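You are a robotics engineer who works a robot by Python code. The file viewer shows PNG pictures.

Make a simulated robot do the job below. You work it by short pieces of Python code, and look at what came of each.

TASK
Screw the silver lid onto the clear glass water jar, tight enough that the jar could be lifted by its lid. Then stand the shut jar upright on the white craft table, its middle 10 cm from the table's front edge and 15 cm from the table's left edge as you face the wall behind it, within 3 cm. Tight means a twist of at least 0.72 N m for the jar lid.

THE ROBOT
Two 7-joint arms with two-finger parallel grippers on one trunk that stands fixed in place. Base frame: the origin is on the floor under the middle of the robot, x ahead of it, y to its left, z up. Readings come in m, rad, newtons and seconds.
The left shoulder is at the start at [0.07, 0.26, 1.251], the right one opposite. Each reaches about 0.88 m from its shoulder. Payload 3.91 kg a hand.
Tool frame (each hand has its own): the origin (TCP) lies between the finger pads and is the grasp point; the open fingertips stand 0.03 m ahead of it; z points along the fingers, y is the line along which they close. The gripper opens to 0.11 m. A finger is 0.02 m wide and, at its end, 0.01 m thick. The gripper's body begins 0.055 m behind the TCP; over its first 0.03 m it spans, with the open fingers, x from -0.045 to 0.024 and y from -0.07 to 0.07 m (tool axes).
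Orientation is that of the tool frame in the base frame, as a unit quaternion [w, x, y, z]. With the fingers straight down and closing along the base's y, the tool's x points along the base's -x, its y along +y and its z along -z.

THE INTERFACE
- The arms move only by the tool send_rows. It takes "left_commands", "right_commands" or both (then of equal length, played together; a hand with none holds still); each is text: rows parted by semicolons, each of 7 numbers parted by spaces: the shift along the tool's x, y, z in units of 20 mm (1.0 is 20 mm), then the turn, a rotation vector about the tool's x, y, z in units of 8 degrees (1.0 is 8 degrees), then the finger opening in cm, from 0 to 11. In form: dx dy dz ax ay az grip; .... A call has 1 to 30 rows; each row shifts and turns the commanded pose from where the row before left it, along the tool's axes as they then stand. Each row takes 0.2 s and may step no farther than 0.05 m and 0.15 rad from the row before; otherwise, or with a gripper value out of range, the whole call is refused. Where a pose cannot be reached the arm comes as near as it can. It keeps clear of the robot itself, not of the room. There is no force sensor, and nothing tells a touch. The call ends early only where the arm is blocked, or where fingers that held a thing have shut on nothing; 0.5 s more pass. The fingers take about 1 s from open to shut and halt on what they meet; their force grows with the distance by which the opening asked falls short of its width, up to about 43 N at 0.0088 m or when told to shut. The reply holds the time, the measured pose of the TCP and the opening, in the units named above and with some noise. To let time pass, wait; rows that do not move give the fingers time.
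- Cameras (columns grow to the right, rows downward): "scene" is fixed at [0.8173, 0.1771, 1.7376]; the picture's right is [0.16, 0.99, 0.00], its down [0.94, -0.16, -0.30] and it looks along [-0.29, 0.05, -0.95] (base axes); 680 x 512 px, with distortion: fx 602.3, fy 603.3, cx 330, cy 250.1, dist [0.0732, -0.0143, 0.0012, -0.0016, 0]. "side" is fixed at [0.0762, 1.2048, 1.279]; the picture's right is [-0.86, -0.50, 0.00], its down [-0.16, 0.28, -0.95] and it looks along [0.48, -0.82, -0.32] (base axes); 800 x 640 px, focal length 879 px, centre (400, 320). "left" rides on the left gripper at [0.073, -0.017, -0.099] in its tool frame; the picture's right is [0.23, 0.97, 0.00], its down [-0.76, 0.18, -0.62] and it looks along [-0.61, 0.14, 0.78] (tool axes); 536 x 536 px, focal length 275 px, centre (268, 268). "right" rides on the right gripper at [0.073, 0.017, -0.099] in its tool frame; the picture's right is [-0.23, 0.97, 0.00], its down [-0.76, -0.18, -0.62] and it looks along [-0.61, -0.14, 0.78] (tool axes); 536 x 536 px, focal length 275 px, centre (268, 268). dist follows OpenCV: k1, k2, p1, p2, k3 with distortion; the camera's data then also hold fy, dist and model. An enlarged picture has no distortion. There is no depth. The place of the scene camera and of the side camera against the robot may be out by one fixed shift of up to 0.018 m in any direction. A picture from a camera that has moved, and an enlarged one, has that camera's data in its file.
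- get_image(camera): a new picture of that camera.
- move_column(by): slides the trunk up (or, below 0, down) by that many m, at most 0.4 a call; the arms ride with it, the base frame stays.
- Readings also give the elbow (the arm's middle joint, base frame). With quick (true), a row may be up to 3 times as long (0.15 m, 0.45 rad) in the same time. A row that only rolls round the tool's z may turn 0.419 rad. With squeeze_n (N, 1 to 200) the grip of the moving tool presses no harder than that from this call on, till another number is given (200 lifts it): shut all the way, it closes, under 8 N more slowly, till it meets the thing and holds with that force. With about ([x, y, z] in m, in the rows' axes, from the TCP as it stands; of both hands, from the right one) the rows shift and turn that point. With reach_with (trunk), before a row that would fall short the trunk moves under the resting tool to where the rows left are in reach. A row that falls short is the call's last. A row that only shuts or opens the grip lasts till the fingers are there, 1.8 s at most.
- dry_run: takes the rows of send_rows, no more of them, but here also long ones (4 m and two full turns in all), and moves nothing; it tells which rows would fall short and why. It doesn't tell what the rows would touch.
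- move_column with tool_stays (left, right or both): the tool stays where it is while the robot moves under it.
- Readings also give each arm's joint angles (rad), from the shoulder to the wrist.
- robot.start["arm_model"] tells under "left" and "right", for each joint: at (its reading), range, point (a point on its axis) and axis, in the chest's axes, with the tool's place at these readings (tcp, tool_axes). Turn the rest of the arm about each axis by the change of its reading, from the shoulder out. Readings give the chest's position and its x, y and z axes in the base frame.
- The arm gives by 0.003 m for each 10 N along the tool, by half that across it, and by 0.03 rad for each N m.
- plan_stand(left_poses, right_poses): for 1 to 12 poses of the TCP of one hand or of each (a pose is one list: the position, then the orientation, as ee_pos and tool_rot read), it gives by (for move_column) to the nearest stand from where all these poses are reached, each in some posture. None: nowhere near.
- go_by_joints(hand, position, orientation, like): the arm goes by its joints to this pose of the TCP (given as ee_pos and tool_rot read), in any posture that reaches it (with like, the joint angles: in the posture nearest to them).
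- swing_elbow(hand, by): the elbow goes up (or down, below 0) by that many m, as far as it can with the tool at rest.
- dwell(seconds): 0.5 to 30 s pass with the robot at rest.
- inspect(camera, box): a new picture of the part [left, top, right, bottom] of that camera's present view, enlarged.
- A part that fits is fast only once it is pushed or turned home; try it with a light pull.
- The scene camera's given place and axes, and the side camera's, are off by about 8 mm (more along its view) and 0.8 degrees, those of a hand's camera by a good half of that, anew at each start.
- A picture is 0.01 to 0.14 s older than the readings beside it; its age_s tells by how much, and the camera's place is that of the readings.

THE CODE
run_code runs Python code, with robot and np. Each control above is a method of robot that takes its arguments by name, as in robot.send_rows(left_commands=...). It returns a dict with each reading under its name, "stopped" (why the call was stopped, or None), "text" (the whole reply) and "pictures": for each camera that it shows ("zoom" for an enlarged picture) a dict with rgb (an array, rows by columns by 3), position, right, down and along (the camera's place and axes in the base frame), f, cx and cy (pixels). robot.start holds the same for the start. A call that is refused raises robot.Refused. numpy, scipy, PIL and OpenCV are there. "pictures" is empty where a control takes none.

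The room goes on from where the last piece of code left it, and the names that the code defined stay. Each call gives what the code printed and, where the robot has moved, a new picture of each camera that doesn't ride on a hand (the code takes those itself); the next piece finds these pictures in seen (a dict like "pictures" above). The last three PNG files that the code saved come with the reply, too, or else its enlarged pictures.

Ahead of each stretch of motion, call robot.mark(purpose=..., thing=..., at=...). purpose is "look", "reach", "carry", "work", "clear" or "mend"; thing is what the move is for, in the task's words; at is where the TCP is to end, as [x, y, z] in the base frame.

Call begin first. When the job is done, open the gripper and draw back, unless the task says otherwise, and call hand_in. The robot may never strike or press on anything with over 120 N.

Request:
begin()

```text
The code runs in /workdir/runs/start0.
t: 0.0
left_ee_pos: [0.463, 0.4613, 1.1986]
left_tool_rot: [0.0, -0.001, 1.0, 0.0]
left_opening: 0.1099
left_joint angles: [-0.435, 2.402, 0.398, 1.796, -1.183, 0.668, 2.285]
left_elbow: [0.2169, 0.5074, 1.5009]
right_ee_pos: [0.5278, -0.0217, 1.0971]
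right_tool_rot: [0.0, 0.0, 1.0, 0.0]
right_opening: 0.1101
right_joint angles: [2.236, -0.084, -2.293, 1.599, -0.766, 0.642, -3.011]
right_elbow: [0.3775, -0.2034, 1.4682]
trunk travel left (down, up): [-0.761, 0.179]
chest position: [0.0, -0.0006, 1.2507]
chest axes: [[1.0, 0.0, -0.0002], [0.0, 1.0, -0.0002], [0.0002, 0.0002, 1.0]]
at 0 s; pictures: scene, side
```

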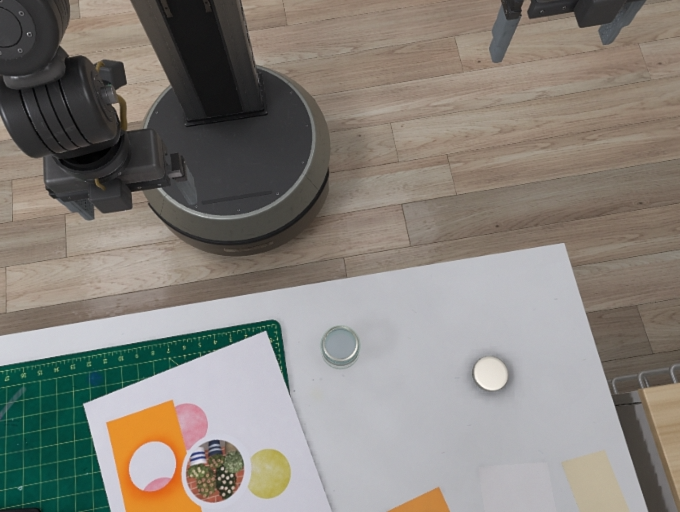

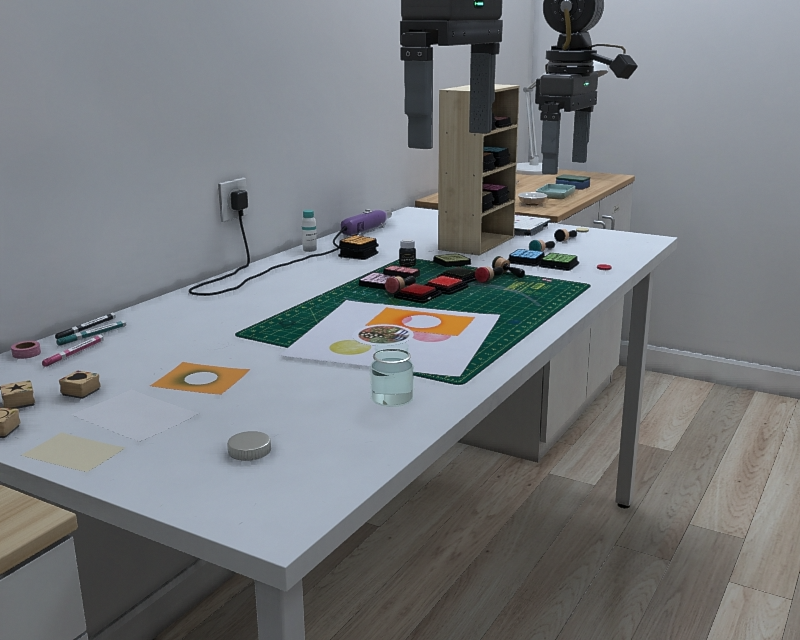

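```python
print(robot.start.keys())
for k,v in robot.start.items():
    if k not in('pictures',): print(k, v)
for k,p in robot.start['pictures'].items():
    print(k,{a:b for a,b in p.items() if a!='rgb'})
r=robot.inspect(camera='side',box=[340,330,440,420])
print(r['text'])
zs1=r['pictures']['zoom']
print({a:b for a,b in zs1.items() if a!='rgb'})
zs2=robot.inspect(camera='side',box=[200,405,300,485])['pictures']['zoom']
zc=robot.inspect(camera='scene',box=[300,300,530,420])['pictures']['zoom']
```

```text
dict_keys(['stopped', 'text', 't', 'left_ee_pos', 'left_tool_rot', 'left_opening', 'left_joint angles', 'left_elbow', 'right_ee_pos', 'right_tool_rot', 'right_opening', 'right_joint angles', 'right_elbow', 'trunk travel left (down, up)', 'chest position', 'chest axes', 'pictures', 'arm_model'])
stopped None
text t: 0.0
left_ee_pos: [0.463, 0.4613, 1.1986]
left_tool_rot: [0.0, -0.001, 1.0, 0.0]
left_opening: 0.1099
left_joint angles: [-0.435, 2.402, 0.398, 1.796, -1.183, 0.668, 2.285]
left_elbow: [0.2169, 0.5074, 1.5009]
right_ee_pos: [0.5278, -0.0217, 1.0971]
right_tool_rot: [0.0, 0.0, 1.0, 0.0]
right_opening: 0.1101
right_joint angles: [2.236, -0.084, -2.293, 1.599, -0.766, 0.642, -3.011]
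right_elbow: [0.3775, -0.2034, 1.4682]
trunk travel left (down, up): [-0.761, 0.179]
chest position: [0.0, -0.0006, 1.2507]
chest axes: [[1.0, 0.0, -0.0002], [0.0, 1.0, -0.0002], [0.0002, 0.0002, 1.0]]
t 0.0
left_ee_pos [0.463, 0.4613, 1.1986]
left_tool_rot [0.0, -0.001, 1.0, 0.0]
left_opening 0.1099
left_joint angles [-0.435, 2.402, 0.398, 1.796, -1.183, 0.668, 2.285]
left_elbow [0.2169, 0.5074, 1.5009]
right_ee_pos [0.5278, -0.0217, 1.0971]
right_tool_rot [0.0, 0.0, 1.0, 0.0]
right_opening 0.1101
right_joint angles [2.236, -0.084, -2.293, 1.599, -0.766, 0.642, -3.011]
right_elbow [0.3775, -0.2034, 1.4682]
trunk travel left (down, up) [-0.761, 0.179]
chest position [0.0, -0.0006, 1.2507]
chest axes [[1.0, 0.0, -0.0002], [0.0, 1.0, -0.0002], [0.0002, 0.0002, 1.0]]
arm_model {'left': {'at': [-0.43441, 2.40175, 0.39759, 1.79542, -1.18316, 0.66811, 2.28481], 'range': [[-1.15192, 2.96706], [-0.40143, 2.56563], [-2.56563, 2.56563], [0.03491, 2.51327], [-1.46608, 1.46608], [-2.00713, 2.00713], [-3.00197, 3.00197]], 'point': [[0.0698, 0.1875, 0.0001], [0.0698, 0.2599, 0.0001], [0.1051, 0.3364, 0.0762], [0.2167, 0.5061, 0.249], [0.4307, 0.425, 0.1994], [0.4621, 0.4613, 0.1386], [0.4621, 0.4613, 0.0836]], 'axis': [[0.0, -1.0, -0.0002], [0.9072, 0.0001, -0.4207], [-0.3107, -0.674, -0.6702], [0.0897, 0.6811, -0.7266], [-0.5137, -0.5934, -0.6197], [-0.7561, 0.6545, 0.0], [-0.0002, -0.0002, 1.0]], 'slides': [False, False, False, False, False, False, False], 'tcp': [0.4621, 0.4613, -0.0514], 'tool_axes': [[-1.0, -0.0005, -0.0002], [-0.0005, 1.0, 0.0002], [0.0002, 0.0002, -1.0]]}, 'right': {'at': [2.23489, -0.08447, -2.29371, 1.59872, -0.76707, 0.64141, -3.00999], 'range': [[-1.15192, 2.96706], [-0.40143, 2.56563], [-2.56563, 2.56563], [0.03491, 2.51327], [-1.46608, 1.46608], [-2.00713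, 2.00713], [-3.00197, 3.00197]], 'point': [[0.0698, -0.188, 0.0], [0.0698, -0.2604, 0.0], [0.1588, -0.2508, 0.0698], [0.3778, -0.2053, 0.2151], [0.4804, -0.0293, 0.0999], [0.5264, -0.0232, 0.0378], [0.5264, -0.0231, -0.0172]], 'axis': [[0.0, -1.0, -0.0002], [0.6165, 0.0002, -0.7873], [0.7845, 0.0843, 0.6143], [-0.5063, 0.6591, 0.5561], [0.7942, 0.1051, 0.5985], [-0.1313, 0.9913, 0.0002], [0.0002, 0.0002, -1.0]], 'slides': [False, False, False, False, False, False, False], 'tcp': [0.5264, -0.0231, -0.1522], 'tool_axes': [[-1.0, 0.0, -0.0002], [0.0, 1.0, 0.0002], [0.0002, 0.0002, -1.0]]}}
scene {'position': array([0.8173, 0.1771, 1.7376]), 'right': array([0.1633, 0.9866, 0.    ]), 'down': array([ 0.9422, -0.1559, -0.2965]), 'along': array([-0.2925,  0.0484, -0.955 ]), 'f': 602.3, 'cx': 330.0, 'cy': 250.1, 'fy': 603.3, 'dist': array([ 0.0732, -0.0143,  0.0012, -0.0016,  0.    ]), 'model': 'radial', 'age_s': 0.075}
right {'position': array([ 0.4541, -0.0062,  1.1969]), 'right': array([2.266e-01, 9.739e-01, 8.000e-04]), 'down': array([ 0.761 , -0.1776,  0.624 ]), 'along': array([ 0.6079, -0.1409, -0.7814]), 'f': 275.2, 'cx': 268.0, 'cy': 268.0, 'age_s': 0.084}
left {'position': array([0.3891, 0.4448, 1.299 ]), 'right': array([-2.268e-01,  9.739e-01,  6.000e-04]), 'down': array([0.7619, 0.177 , 0.623 ]), 'along': array([ 0.6066,  0.1418, -0.7823]), 'f': 275.2, 'cx': 268.0, 'cy': 268.0, 'age_s': 0.081}
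side {'position': array([0.0762, 1.2048, 1.279 ]), 'right': array([-0.8639, -0.5037,  0.    ]), 'down': array([-0.1631,  0.2798, -0.9461]), 'along': array([ 0.4766, -0.8173, -0.3239]), 'f': 879.2, 'cx': 400.0, 'cy': 320.0, 'age_s': 0.083}
7.11 times; it has an f, cx and cy of its own
{'position': array([0.0762, 1.2048, 1.279 ]), 'right': array([-0.8639, -0.5037,  0.    ]), 'down': array([-0.1631,  0.2798, -0.9461]), 'along': array([ 0.4766, -0.8173, -0.3239]), 'f': 6252.0, 'cx': 471.1, 'cy': -71.1, 'age_s': 0.083}
at 0 s; pictures: 002_zoom.png, 003_zoom.png, 004_zoom.png
```

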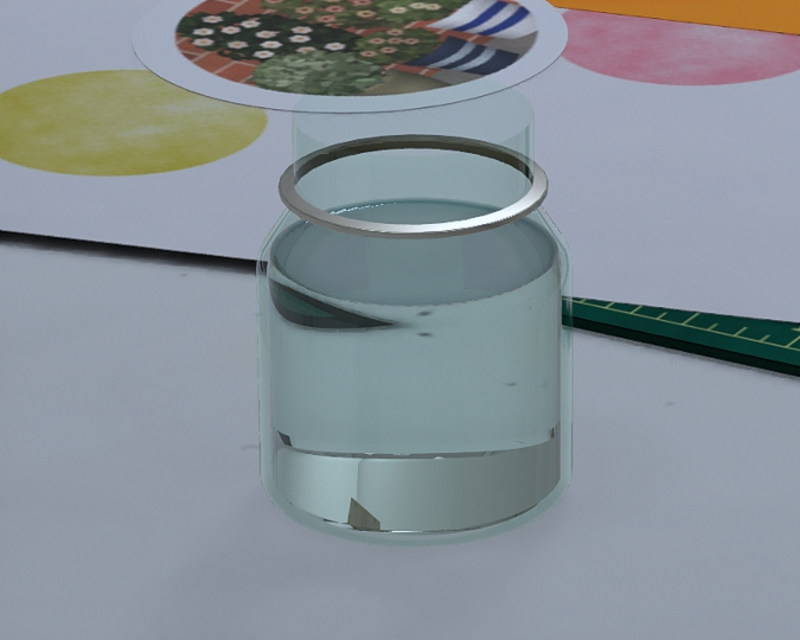

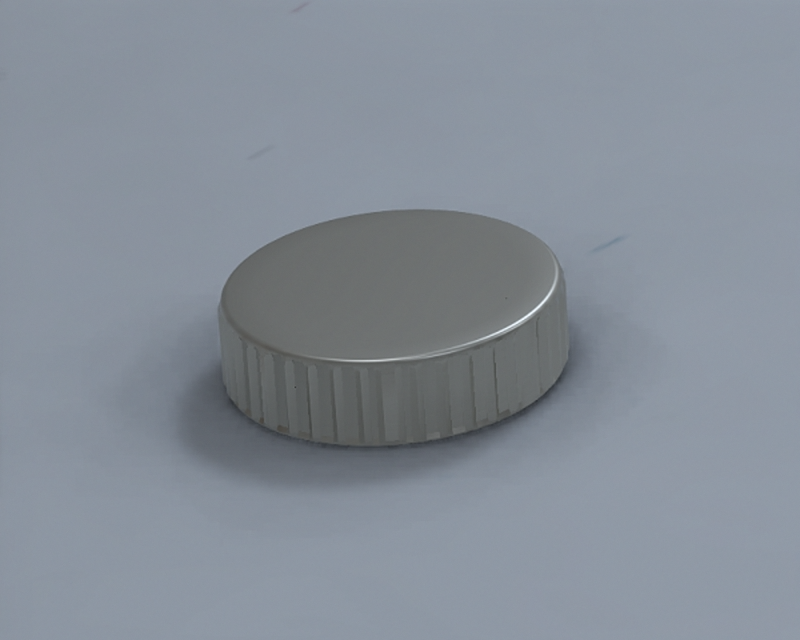

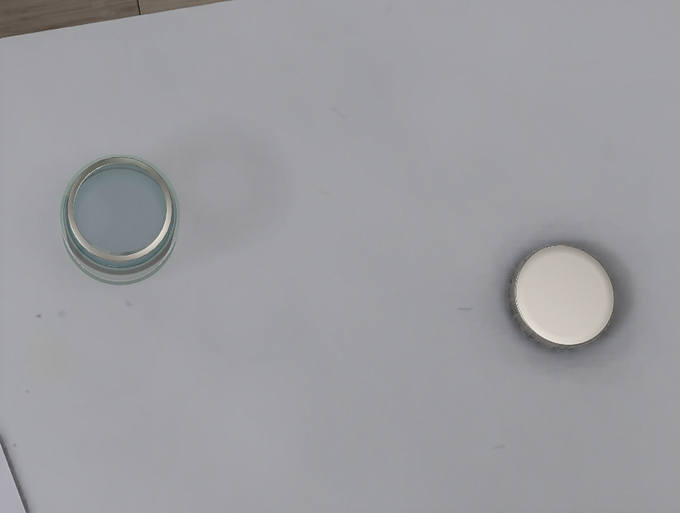

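```python
from PIL import Image
import cv2
from scipy.spatial.transform import Rotation as Rot
S=robot.start['pictures']
def ray(p,u,v):
    if 'dist' in p and p['dist'] is not None and np.any(p['dist']):
        K=np.array([[p['f'],0,p['cx']],[0,p.get('fy',p['f']),p['cy']],[0,0,1]])
        x,y=cv2.undistortPoints(np.array([[[u,v]]],float),K,np.array(p['dist']))[0,0]
    else:
        x=(u-p['cx'])/p['f']; y=(v-p['cy'])/p.get('fy',p['f'])
    d=np.array(p['along'])+x*np.array(p['right'])+y*np.array(p['down'])
    return np.array(p['position']),d/np.linalg.norm(d)
def tri(*rays):
    A=np.zeros((3,3));b=np.zeros(3)
    for o,d in rays:
        M=np.eye(3)-np.outer(d,d);A+=M;b+=M@o
    x=np.linalg.solve(A,b)
    return x,[round(float(np.linalg.norm(np.cross(x-o,d))),4) for o,d in rays]
def onz(r,z):
    o,d=r; return o+d*(z-o[2])/d[2]
def proj(p,X):
    X=np.atleast_2d(X)-p['position']
    x=X@p['right']/(X@p['along']);y=X@p['down']/(X@p['along'])
    if 'dist' in p and np.any(p['dist']):
        k1,k2,p1,p2,k3=p['dist'];r2=x*x+y*y;f=1+k1*r2+k2*r2*r2
        x,y=x*f+2*p1*x*y+p2*(r2+2*x*x),y*f+p1*(r2+2*y*y)+2*p2*x*y
    return np.c_[p['cx']+p['f']*x,p['cy']+p.get('fy',p['f'])*y]
print({a:b for a,b in zc.items() if a!='rgb'})
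print('lid top',tri(ray(zc,565,295),ray(zs2,391,285)))
print('ring',tri(ray(zc,120,209),ray(zs1,414,184)))
print('corner',tri(ray(S['scene'],564,243),ray(S['side'],287,568)))
Image.fromarray(S['left']['rgb']).resize((1072,1072),Image.LANCZOS).save('l.png')
Image.fromarray(S['right']['rgb']).resize((1072,1072),Image.LANCZOS).save('r.png')
```

```text
{'position': array([0.8173, 0.1771, 1.7376]), 'right': array([0.1633, 0.9866, 0.    ]), 'down': array([ 0.9422, -0.1559, -0.2965]), 'along': array([-0.2925,  0.0484, -0.955 ]), 'f': 1791.7, 'cx': 88.9, 'cy': -67.5, 'age_s': 0.075}
lid top (array([0.75540043, 0.43691768, 0.77353583]), [0.0082, 0.0082])
ring (array([0.67885641, 0.21037957, 0.8262621 ]), [0.0083, 0.0083])
corner (array([0.56217497, 0.61473523, 0.75742033]), [0.009, 0.009])
at 0 s; pictures: l.png, r.png
```

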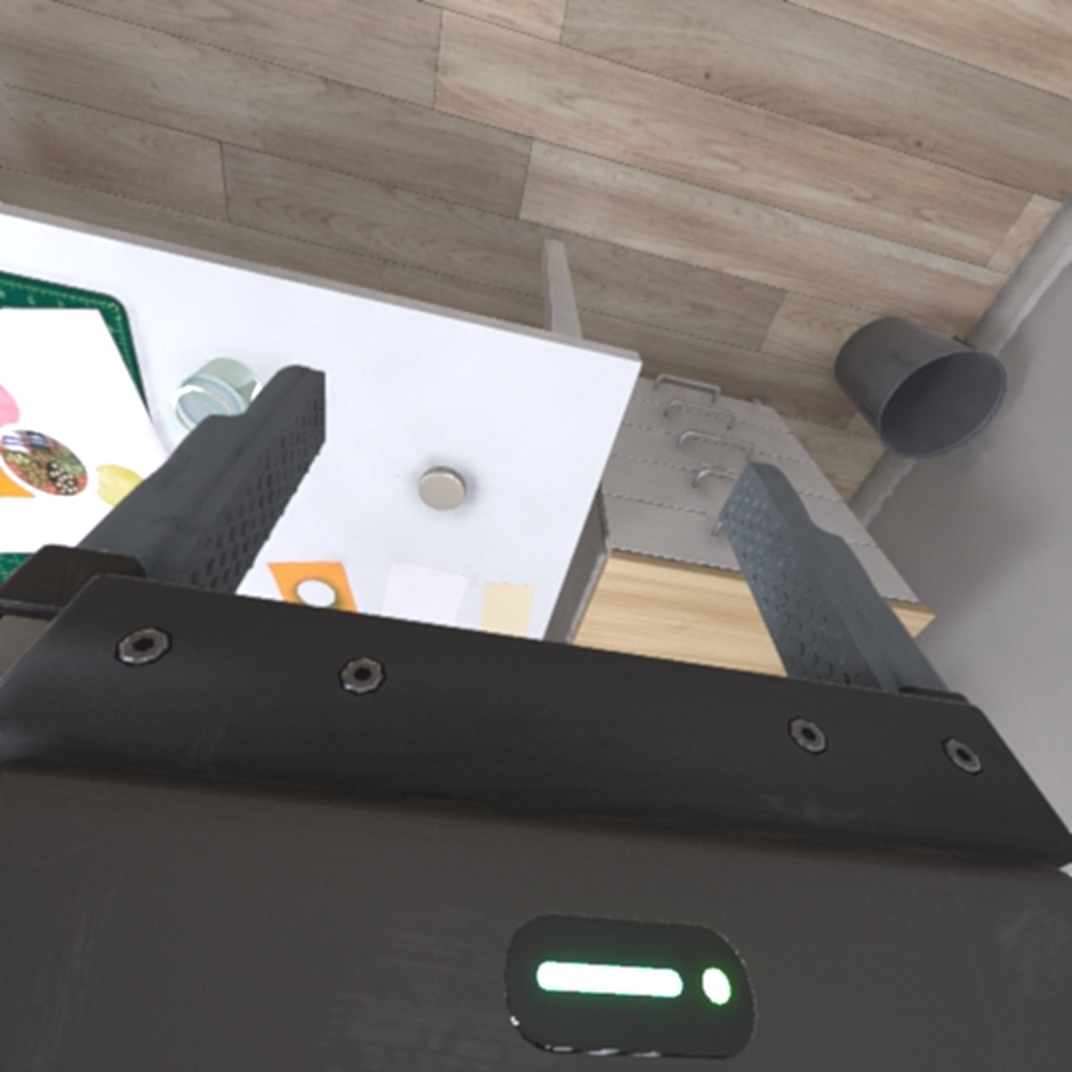

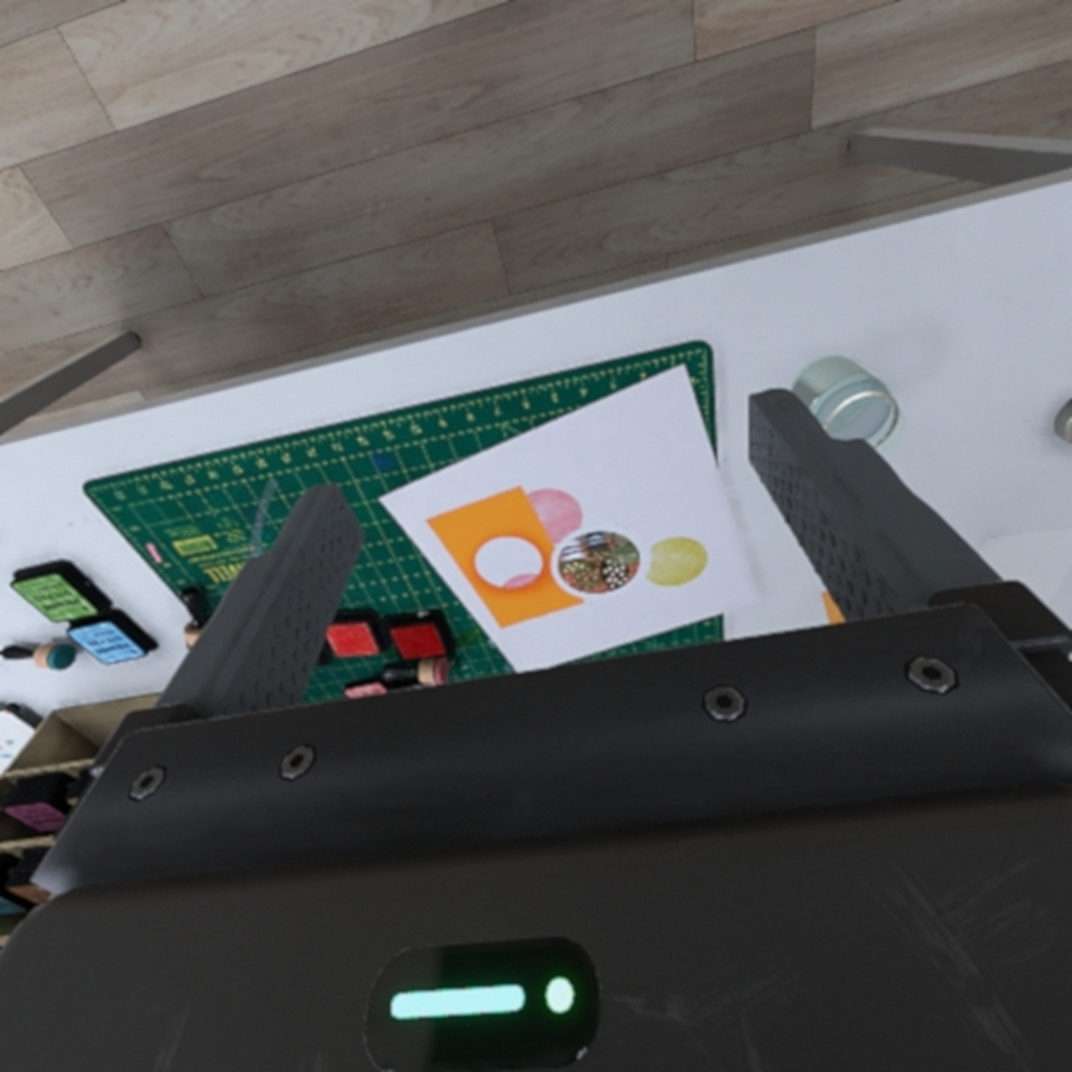

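```python
def Z(cam,box,name=None):
    p=robot.inspect(camera=cam,box=[int(b) for b in box])['pictures']['zoom']
    p['cam']=cam
    if name: Image.fromarray(p['rgb']).save(name)
    return p
zf1=Z('side',[385,40,515,160],'a.png')
zf2=Z('side',[520,90,620,185],'b.png')
zf3=Z('scene',[475,0,660,80],'c.png')
for p in (zf1,zf2,zf3): print(p['rgb'].shape,p['f'],p['cx'],p['cy'])
def Rq(q): return Rot.from_quat([q[1],q[2],q[3],q[0]]).as_matrix()
st=robot.start
for hand,ps in (('left',[zf1,zf3]),('right',[zf2])):
    R=Rq(st[hand+'_tool_rot']);t=np.array(st[hand+'_ee_pos'])
    for p in ps:
        for s in (-1,1):
            pts=np.array([[x,s*y,0.03] for x in(-.01,.01) for y in (.055,.065)])
            print(hand,p['cam'],s,proj(p,t+pts@R.T).round(0).tolist())
```

```text
(640, 800, 3) 4689.0 133.3 1493.3
(640, 800, 3) 5923.0 -745.3 1549.5
(513, 680, 3) 2277.5 -541.8 981.4
left side -1 [[450.0, 512.0], [474.0, 506.0], [547.0, 519.0], [570.0, 513.0]]
left side 1 [[158.0, 583.0], [128.0, 590.0], [262.0, 591.0], [233.0, 599.0]]
left scene -1 [[49.0, 316.0], [15.0, 321.0], [32.0, 257.0], [-1.0, 262.0]]
left scene 1 [[418.0, 262.0], [451.0, 257.0], [398.0, 204.0], [431.0, 199.0]]
right side -1 [[348.0, 515.0], [364.0, 509.0], [433.0, 522.0], [449.0, 516.0]]
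right side 1 [[164.0, 587.0], [146.0, 594.0], [254.0, 595.0], [236.0, 602.0]]
at 0 s; pictures: a.png, b.png, c.png
```

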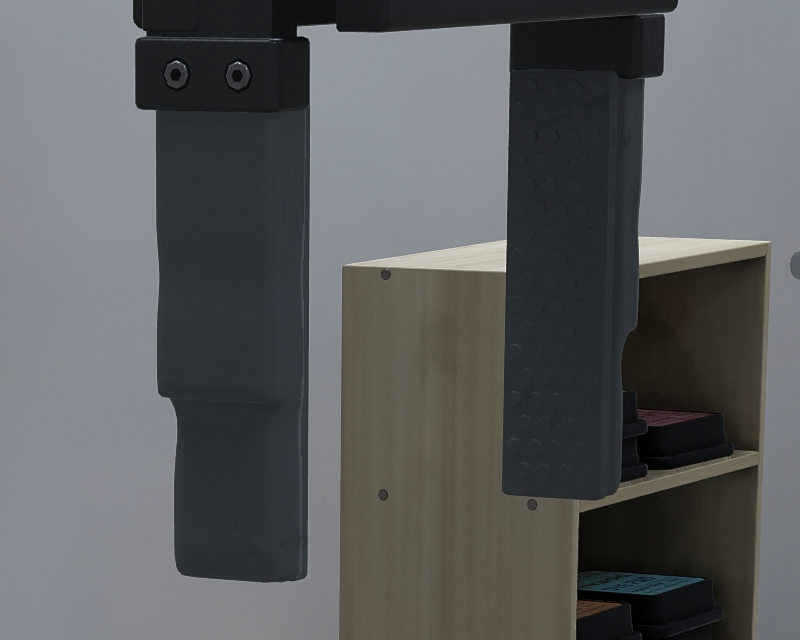

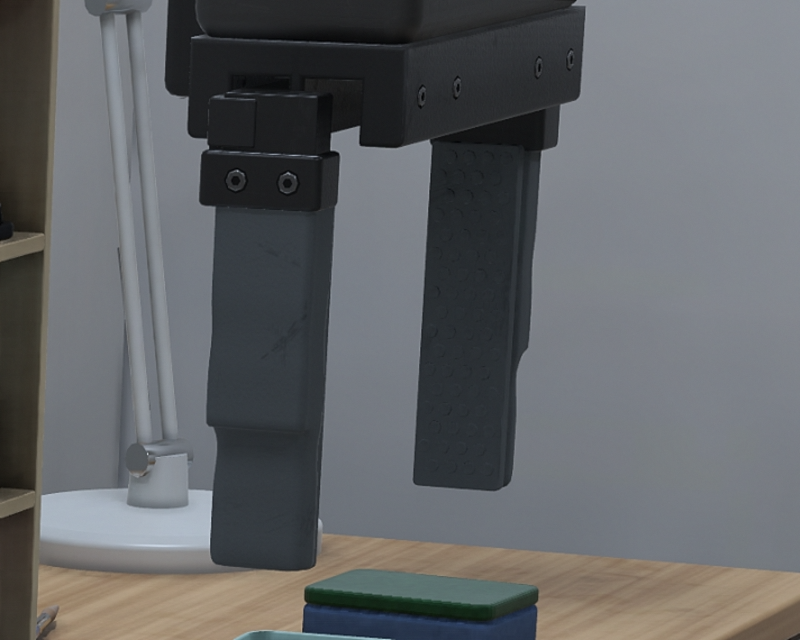

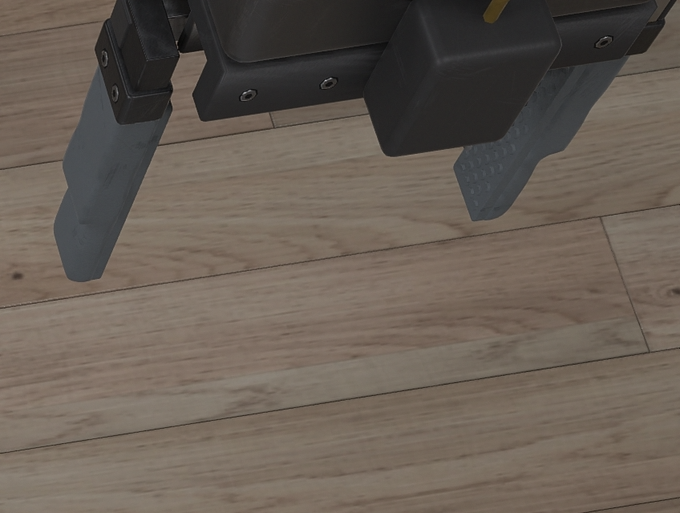

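```python
sc1=Z('scene',[70,310,300,480],'a.png')
sc2=Z('scene',[420,360,620,510],'b.png')
sc3=Z('scene',[480,215,620,320],'c.png')
```

```text
at 0 s; pictures: a.png, b.png, c.png
```

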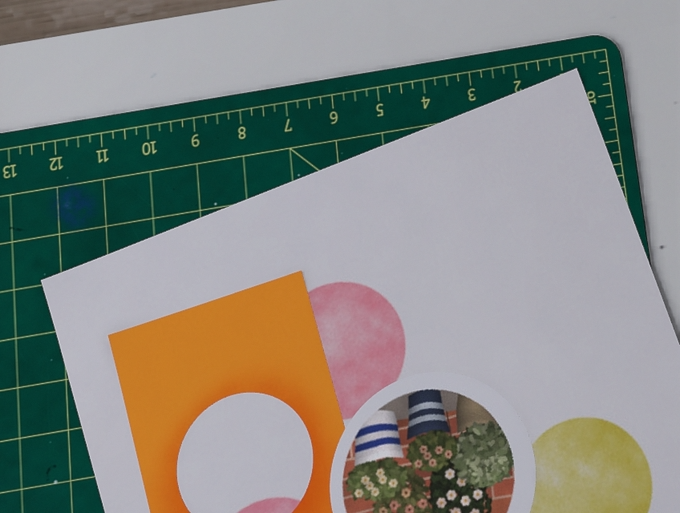

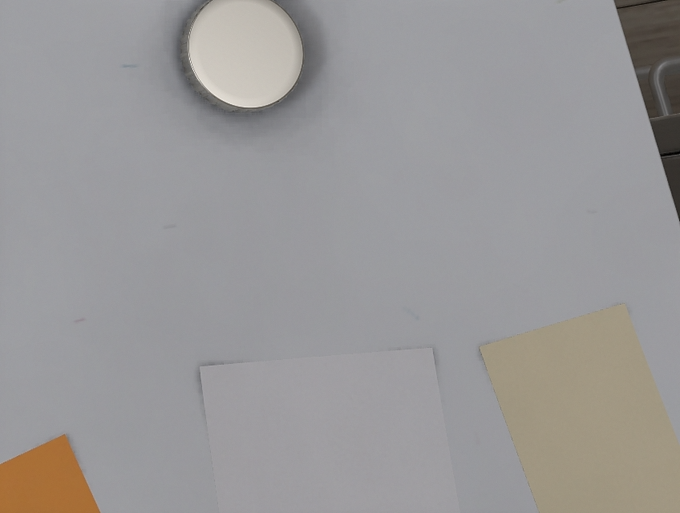

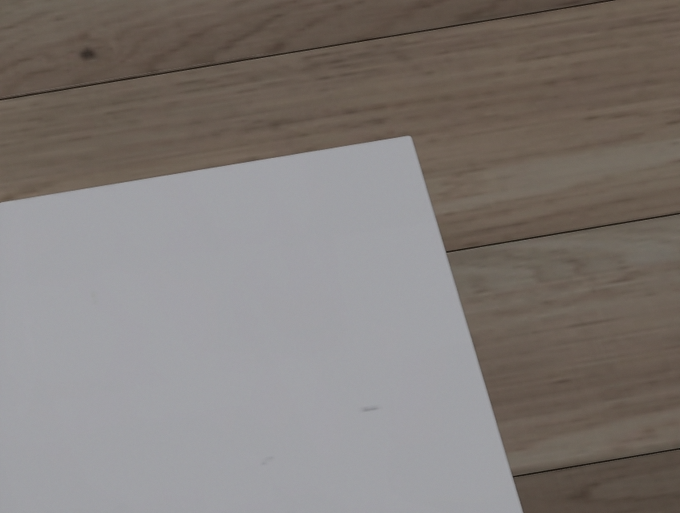

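```python
sd1=Z('side',[330,280,520,400],'a.png')
sd2=Z('side',[10,340,270,500],'b.png')
sd3=Z('side',[220,510,360,620],'c.png')
```

```text
at 0 s; pictures: a.png, b.png, c.png
```

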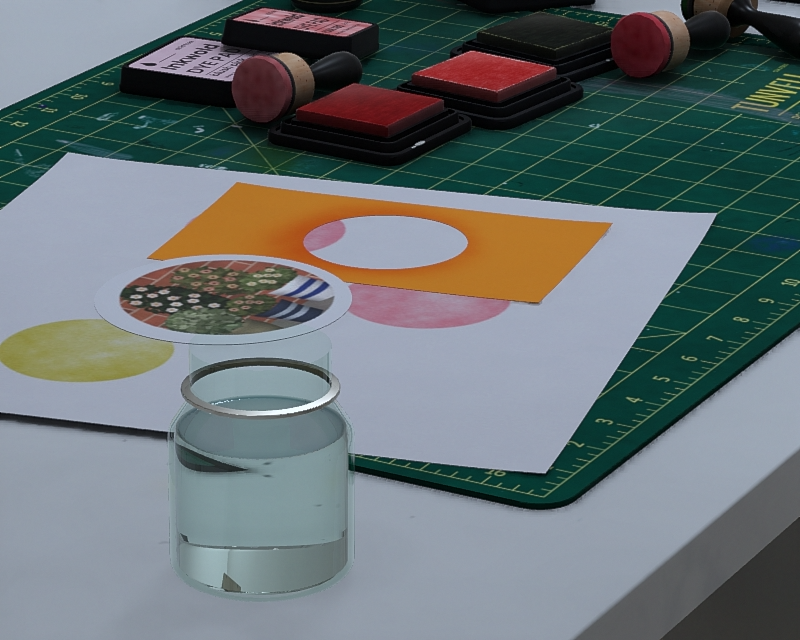

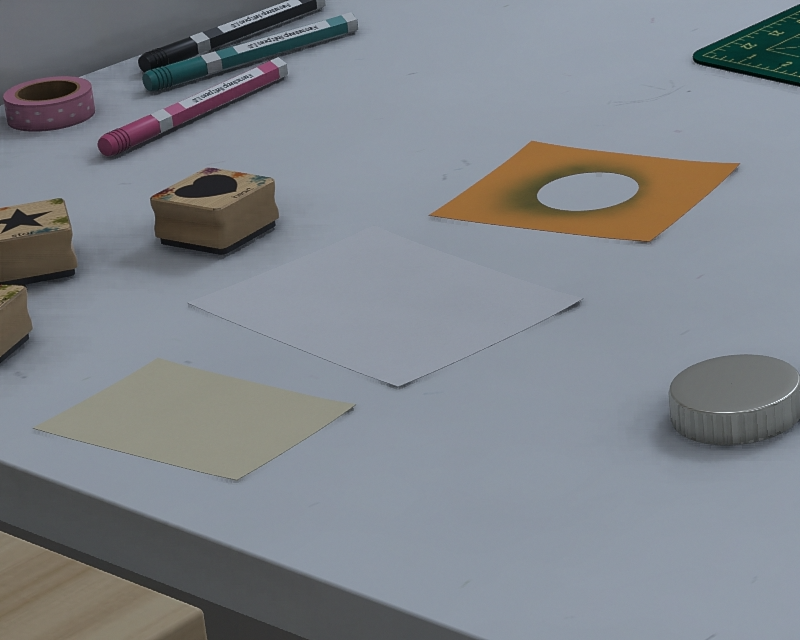

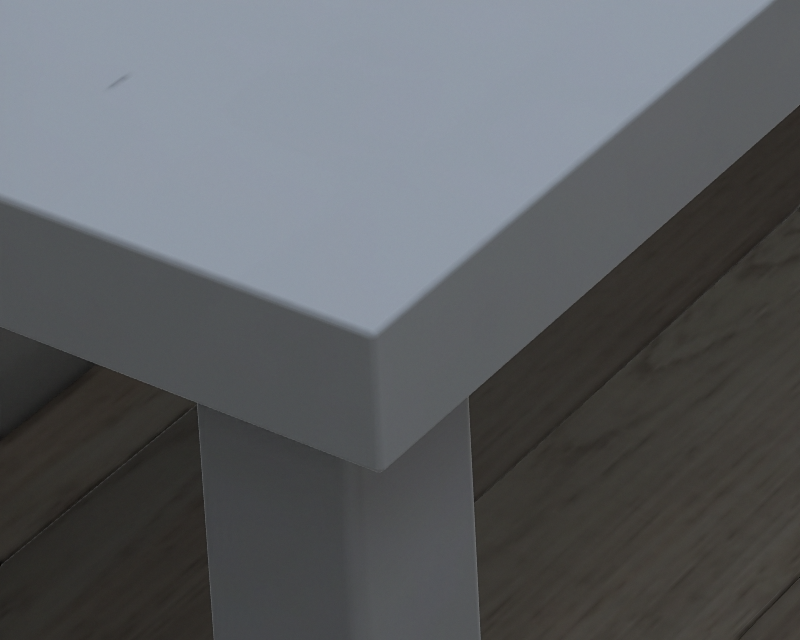

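```python
hl1=Z('left',[170,165,330,325],'a.png')
hl2=Z('left',[20,130,150,260],'b.png')
hr1=Z('right',[180,130,460,340],'c.png')
```

```text
at 0 s; pictures: a.png, b.png, c.png
```

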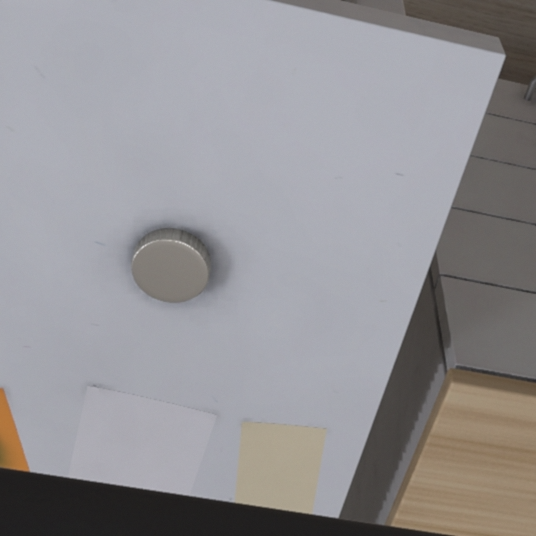

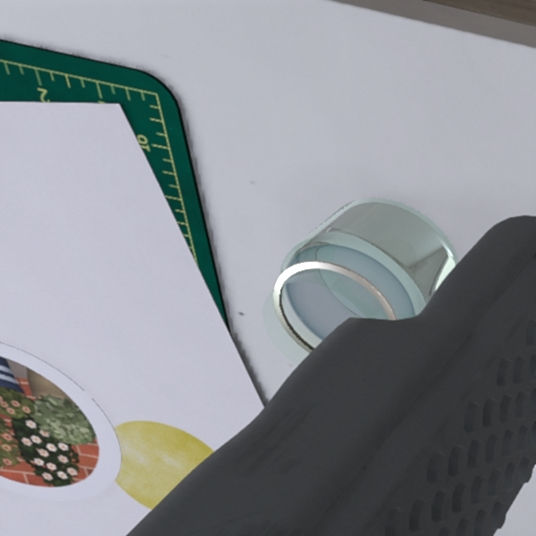

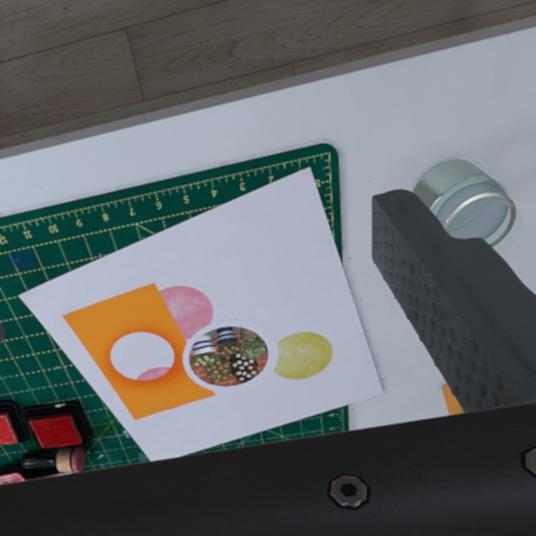

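```python
fl1=Z('left',[120,165,200,245]);fl2=Z('left',[335,205,415,285])
fr1=Z('right',[130,225,210,305]);fr2=Z('right',[345,175,425,255])
Image.fromarray(np.vstack([np.hstack([fl1['rgb'],fl2['rgb']]),np.hstack([fr1['rgb'],fr2['rgb']])])).save('a.png')
for hand,ps in (('left',[fl1,fl2]),('right',[fr1,fr2])):
    R=Rq(st[hand+'_tool_rot']);t=np.array(st[hand+'_ee_pos'])
    for p,s in zip(ps,(-1,1)):
            pts=np.array([[x,s*y,0.03] for x in(-.01,.01) for y in (.055,.065)])
            print(hand,p['cam'],s,proj(p,t+pts@R.T).round(0).tolist(),p['position'])
```

```text
left left -1 [[284.0, 390.0], [154.0, 365.0], [282.0, 155.0], [140.0, 125.0]] [0.3891 0.4448 1.299 ]
left left 1 [[123.0, 368.0], [227.0, 389.0], [224.0, 178.0], [336.0, 201.0]] [0.3891 0.4448 1.299 ]
right right -1 [[359.0, 234.0], [254.0, 254.0], [257.0, 42.0], [145.0, 66.0]] [ 0.4541 -0.0062  1.1969]
right right 1 [[204.0, 318.0], [335.0, 292.0], [207.0, 82.0], [350.0, 51.0]] [ 0.4541 -0.0062  1.1969]
at 0 s; pictures: a.png
```

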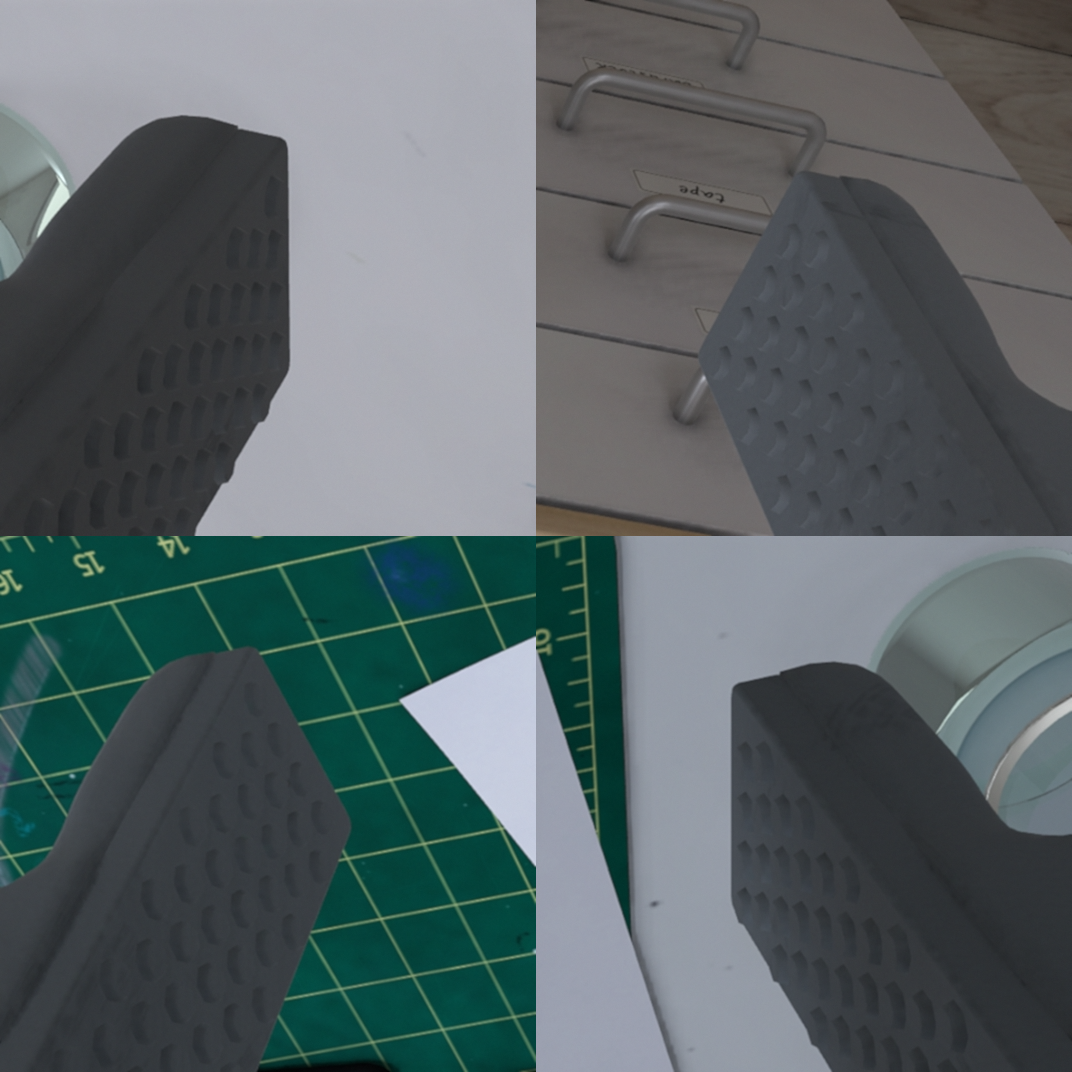

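```python
from scipy.optimize import least_squares
zs1['cam']='side';zs2['cam']='side';zc['cam']='scene'
for k in S: S[k]['cam']=k
CAMS=['scene','side','left','right']
corr={c:np.zeros(6) for c in CAMS}
def cp(p,c=None):
    c=corr[p['cam']] if c is None else c
    A=np.c_[p['right'],p['down'],p['along']]
    U,_,Vt=np.linalg.svd(A);A=U@Vt
    B=A@Rot.from_rotvec(c[3:]).as_matrix()
    q=dict(p);q['position']=np.array(p['position'])+A@c[:3];q['right'],q['down'],q['along']=B.T
    return q
def toolpt(st,hand,x): return np.array(st[hand+'_ee_pos'])+Rq(st[hand+'_tool_rot'])@np.array(x)
w=0.0097
known=[] # (pic, X, uv, sigma px)
def K_(p,hand,x,uv,s,st=st): known.append((p,toolpt(st,hand,x),np.array(uv,float),s))
K_(zf1,'left',[-w,-.055,.03],(502,494),7);K_(zf1,'left',[w,-.055,.03],(601,501),7);K_(zf1,'left',[w,.055,.03],(308,578),7)
K_(zf2,'right',[-w,-.055,.03],(413,486),6);K_(zf2,'right',[w,-.055,.03],(499,492),6);K_(zf2,'right',[w,.055,.03],(317,566),6)
K_(zf3,'left',[-w,-.055,.03],(101,279),4);K_(zf3,'left',[-w,.055,.03],(472,221),4);K_(zf3,'left',[w,.055,.03],(453,166),4)
K_(fl1,'left',[-w,-.055,.03],(290,368),7);K_(fl1,'left',[w,-.055,.03],(287,139),7)
K_(fl2,'left',[-w,.055,.03],(161,357),7);K_(fl2,'left',[w,.055,.03],(262,170),7)
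K_(fr1,'right',[-w,-.055,.03],(352,292),7);K_(fr1,'right',[w,-.055,.03],(255,109),7)
K_(fr2,'right',[-w,.055,.03],(197,376),7);K_(fr2,'right',[w,.055,.03],(196,148),7)
feat={
'corner':[(sc3,(411,136),3),(sd3,(375,336),4),(hl1,(505,55),2)],
'mark':[(sc3,(370,409),2),(sd3,(118,82),3),(hl1,(400,174),1.5)],
'wp1':[(sc1,(576,68),1.5),(sd1,(546,473),1.5),(hl2,(119,103),1.5),(hr1,(310,167),1)],
'wp2':[(sc1,(41,281),1.5),(sd1,(717,213),1.5),(hr1,(19,296),1),(fr1,(399,165),2)],
'matc':[(sc1,(606,50),1.5),(sd1,(543,496),2),(hl2,(157,94),1.5),(hr1,(329,153),1.5)],
'op1':[(sc1,(302,270),1.5),(sd1,(541,302),1.5),(hr1,(154,283),1)],
'op2':[(sc1,(108,335),1.5),(sd1,(612,223),1.5),(hr1,(63,316),1)],
'o2':[(sc2,(66,433),1.5),(sd2,(650,240),1.5),(hl1,(3,388),1.5)],
'g1':[(sc2,(200,366),1.5),(sd2,(583,298),1.5),(hl1,(87,386),1.5)],
'g2':[(sc2,(432,348),1.5),(sd2,(398,386),1.5),(hl1,(217,415),1.5)],
'b1':[(sc2,(479,346),1.5),(sd2,(356,404),1.5),(hl1,(242,421),1.5)],
'b2':[(sc2,(625,303),1.5),(sd2,(238,479),1.5),(hl1,(326,429),1.5)],
'lid':[(zc,(565,295),1.5),(zs2,(391,285),4),(hl1,(170.5,270.5),1.5)],
'ring':[(zc,(120,209),1.5),(zs1,(414,185),3),(hr1,(479.5,222),2)],
'dot':[(sc1,(662,247),1.5),(hl2,(241,314),1.5),(fr2,(119,368),2)],
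}
def BA(verbose=True):
    names=list(feat)
    x0=[corr[c] for c in CAMS]+[tri(*[ray(cp(p),*uv) for p,uv,s in feat[n]])[0] for n in names]
    x0=np.concatenate(x0)
    def res(x):
        cs={c:x[6*i:6*i+6] for i,c in enumerate(CAMS)}
        out=[]
        for c in CAMS:
            sg=np.array([.012,.012,.015,.012,.012,.012]) if c in('scene','side') else np.array([.004,.004,.005,.007,.007,.007])
            out.append(cs[c]/sg)
        for p,X,uv,s in known: out.append((proj(cp(p,cs[p['cam']]),X)[0]-uv)/s)
        for i,n in enumerate(names):
            X=x[24+3*i:27+3*i]
            for p,uv,s in feat[n]: out.append((proj(cp(p,cs[p['cam']]),X)[0]-uv)/s)
        return np.concatenate(out)
    r=least_squares(res,x0,x_scale=0.01,loss='soft_l1',f_scale=2)
    sd=np.sqrt(np.diag(np.linalg.inv(r.jac.T@r.jac)))
    for i,c in enumerate(CAMS):
        corr[c]=r.x[6*i:6*i+6]; 
        if verbose: print(c,corr[c].round(4),sd[6*i:6*i+6].round(4))
    P={n:r.x[24+3*i:27+3*i] for i,n in enumerate(names)}
    if verbose:
        for i,n in enumerate(names): print(n,P[n].round(4),sd[24+3*i:27+3*i].round(4))
        print(res(r.x).round(1))
    return P
np.set_printoptions(suppress=True,linewidth=160)
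P=BA()
```

```text
scene [-0.0072  0.0105 -0.0067 -0.0014 -0.0151  0.0027] [0.0031 0.0049 0.003  0.006  0.0036 0.002 ]
side [-0.0026 -0.0052  0.0149 -0.0059 -0.0071  0.0031] [0.0019 0.0026 0.0048 0.0025 0.0019 0.0042]
left [-0.0024 -0.0003  0.0033 -0.0059  0.0034 -0.0005] [0.0005 0.0007 0.0007 0.0043 0.0023 0.002 ]
right [ 0.0006 -0.0038 -0.0005  0.0074 -0.001   0.0049] [0.0009 0.0008 0.0007 0.0051 0.0051 0.0029]
corner [0.5757 0.5986 0.7479] [0.0021 0.0015 0.0028]
mark [0.6683 0.5584 0.7485] [0.0022 0.0014 0.0028]
wp1 [0.6433 0.0756 0.7527] [0.0019 0.0017 0.0022]
wp2 [ 0.7099 -0.2212  0.7532] [0.0023 0.0032 0.0025]
matc [0.6357 0.0928 0.7514] [0.002  0.0017 0.0023]
op1 [ 0.7265 -0.0836  0.7528] [0.0023 0.0024 0.0024]
op2 [ 0.744  -0.1869  0.7532] [0.0024 0.003  0.0025]
o2 [0.9196 0.3055 0.7506] [0.0029 0.0013 0.0031]
g1 [0.9019 0.3704 0.7508] [0.0028 0.0013 0.0031]
g2 [0.9111 0.4746 0.7498] [0.0029 0.0014 0.0032]
b1 [0.9137 0.4955 0.7499] [0.0029 0.0015 0.0032]
b2 [0.9064 0.5646 0.7498] [0.0029 0.0017 0.0033]
lid [0.7701 0.4207 0.7631] [0.0023 0.0012 0.0027]
ring [0.6935 0.1919 0.816 ] [0.0019 0.0014 0.0021]
dot [0.7461 0.108  0.7489] [0.0023 0.0017 0.0027]
[-0.6  0.9 -0.4 -0.1 -1.3  0.2 -0.2 -0.4  1.  -0.5 -0.6  0.3 -0.6 -0.1  0.7 -0.8  0.5 -0.1  0.1 -1.  -0.1  1.1 -0.1  0.7  0.  -0.3 -0.4 -0.4  0.3 -0.3  0.4
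 -0.1  0.  -0.   0.3  0.2  0.5 -0.3  0.1  0.1  0.  -0.1  0.1  0.4  0.3 -0.4 -0.6  0.  -0.2 -0.2  0.4 -0.2  0.1  0.1 -0.3 -0.4 -0.1  0.3 -0.4 -0.4 -0.4 -0.
 -0.  -0.   0.1 -0.1  0.1  0.1 -0.3  0.3  0.1  0.  -0.4 -0.  -0.3 -0.2 -0.1 -0.3  0.3 -0.  -0.   0.  -0.6  0.1  0.1  0.1 -0.3 -0.1 -0.2  0.2 -0.1  0.   0.4
 -0.1 -0.6 -0.3 -0.5 -0.   0.2 -0.4  0.8  0.4  0.2 -0.2 -0.8  0.  -0.1 -0.  -0.1 -0.1  0.1 -0.1  0.   0.3  0.3 -0.2  0.6 -0.2  0.   0.1  0.2  0.   0.2  0.1
  0.2  0.2  0.4  0.2  0.2  0.4 -0.4  0.  -0.2 -0.1  0.5  0.  -0.1 -0.1  0.2  0.2  0.   0.6 -0.1 -0.1  0.2  0.2  0.4  0.8 -0.2  0.3 -0.1 -0.4  0.3  0. ]
at 0 s; pictures: none, as the robot has not moved
```

```python
def circ(c,r,z,n=90):
    a=np.linspace(0,2*np.pi,n);return np.c_[c[0]+r*np.cos(a),c[1]+r*np.sin(a),np.full(n,z)]
def overlay(p,curves,name=None,enh=False):
    im=p['rgb'].copy()
    if enh:
        lab=cv2.cvtColor(im,cv2.COLOR_RGB2LAB);lab[...,0]=cv2.createCLAHE(3,(4,4)).apply(lab[...,0]);im=cv2.cvtColor(lab,cv2.COLOR_LAB2RGB)
    for X in curves:
        for u,v in proj(cp(p),X):
            if abs(u)<5000 and abs(v)<5000: cv2.circle(im,(int(round(u)),int(round(v))),1,(255,0,0),-1)
    if name: Image.fromarray(im).save(name)
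    return im
q=cp(zs1);d=(P['ring']-q['position'])@q['along'];s=d/q['f'];print('mm/px',s*1e3,'body',315*s,'ring',270*s,'neck',241*s)
q=cp(zs2);d=(P['lid']-q['position'])@q['along'];s=d/q['f'];print('lid',347*s)
J=P['ring'].copy();L=P['lid'].copy()
overlay(zs1,[circ(J,.0314,.752,50),circ(J,.0314,.80,50),circ(J,.027,.816,50),circ(J,.024,.828,50)],'a.png',True)
overlay(zs2,[circ(L,.0283,.7625,50),circ(L,.0283,.749,50)],'b.png')
zt=0.749
print('front edge',[onz(ray(cp(p),*uv),zt).round(4) for p,uv in[(sc3,(411,136)),(sc3,(0,202)),(sc1,(0,44)),(sc1,(275,0)),(S['side'],(677,237))]])
print('left edge',[onz(ray(cp(p),*uv),zt).round(4) for p,uv in[(sc3,(523,512)),(sc2,(614,0)),(sc2,(679,221))]])
```

```text
mm/px 0.2011409020089968 body 0.063359384132834 ring 0.05430804354242914 neck 0.04847495738416823
lid 0.055556053027020644
front edge [array([0.5764, 0.5984, 0.749 ]), array([0.5761, 0.4517, 0.749 ]), array([ 0.5765, -0.2403,  0.749 ]), array([ 0.5769, -0.0864,  0.749 ]), array([ 0.581 , -0.9962,  0.749 ])]
left edge [array([0.7112, 0.5991, 0.749 ]), array([0.775 , 0.5995, 0.749 ]), array([0.8761, 0.5996, 0.749 ])]
at 0 s; pictures: a.png, b.png
```

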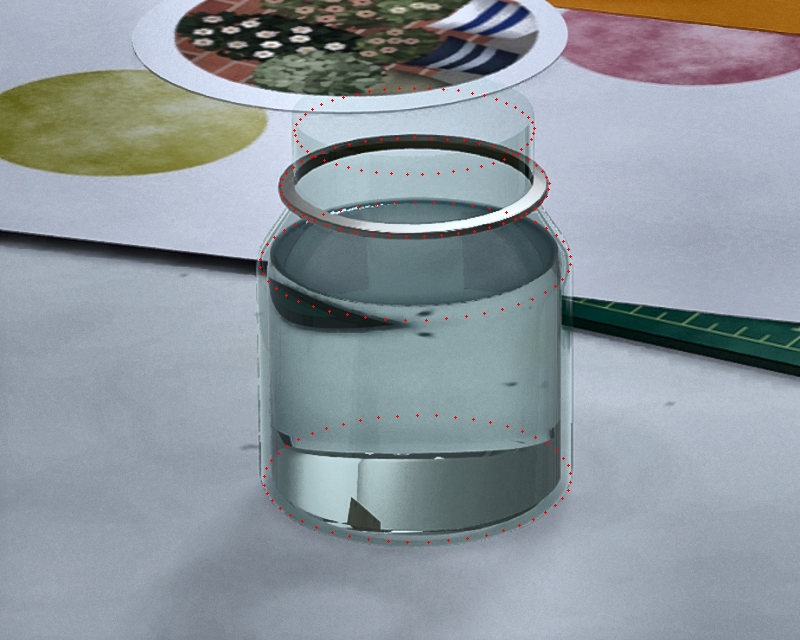

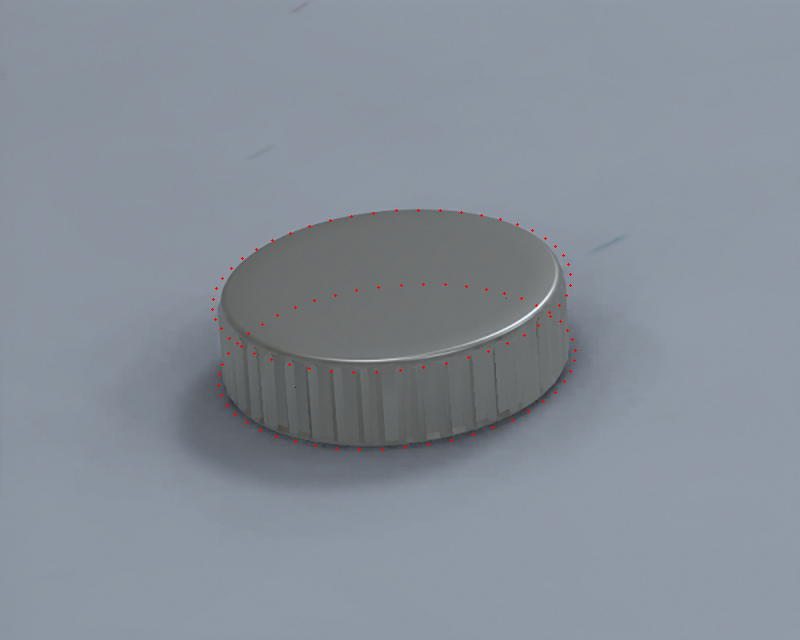

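```python
g1=Z('side',[480,0,700,180],'a.png')
g2=Z('scene',[0,30,240,230],'b.png')
def tp(hand,pts,st=st): return np.array([toolpt(st,hand,x) for x in pts])
grid=[[x,0.017,z] for x in np.arange(-0.06,0.141,0.02) for z in np.arange(-0.24,0.041,0.02)]
im=overlay(g1,[tp('right',grid)])
for x in np.arange(-0.06,0.141,0.04):
    u,v=proj(cp(g1),tp('right',[[x,0.017,-0.04]]))[0];cv2.putText(im,'%.2f'%x,(int(u)-15,int(v)),0,0.45,(255,255,0),1)
for z in np.arange(-0.24,0.041,0.04):
    u,v=proj(cp(g1),tp('right',[[0.14,0.017,z]]))[0];cv2.putText(im,'%.2f'%z,(int(u)+5,int(v)),0,0.45,(255,255,0),1)
Image.fromarray(im).save('a.png')
```

```text
at 0 s; pictures: b.png, a.png
```

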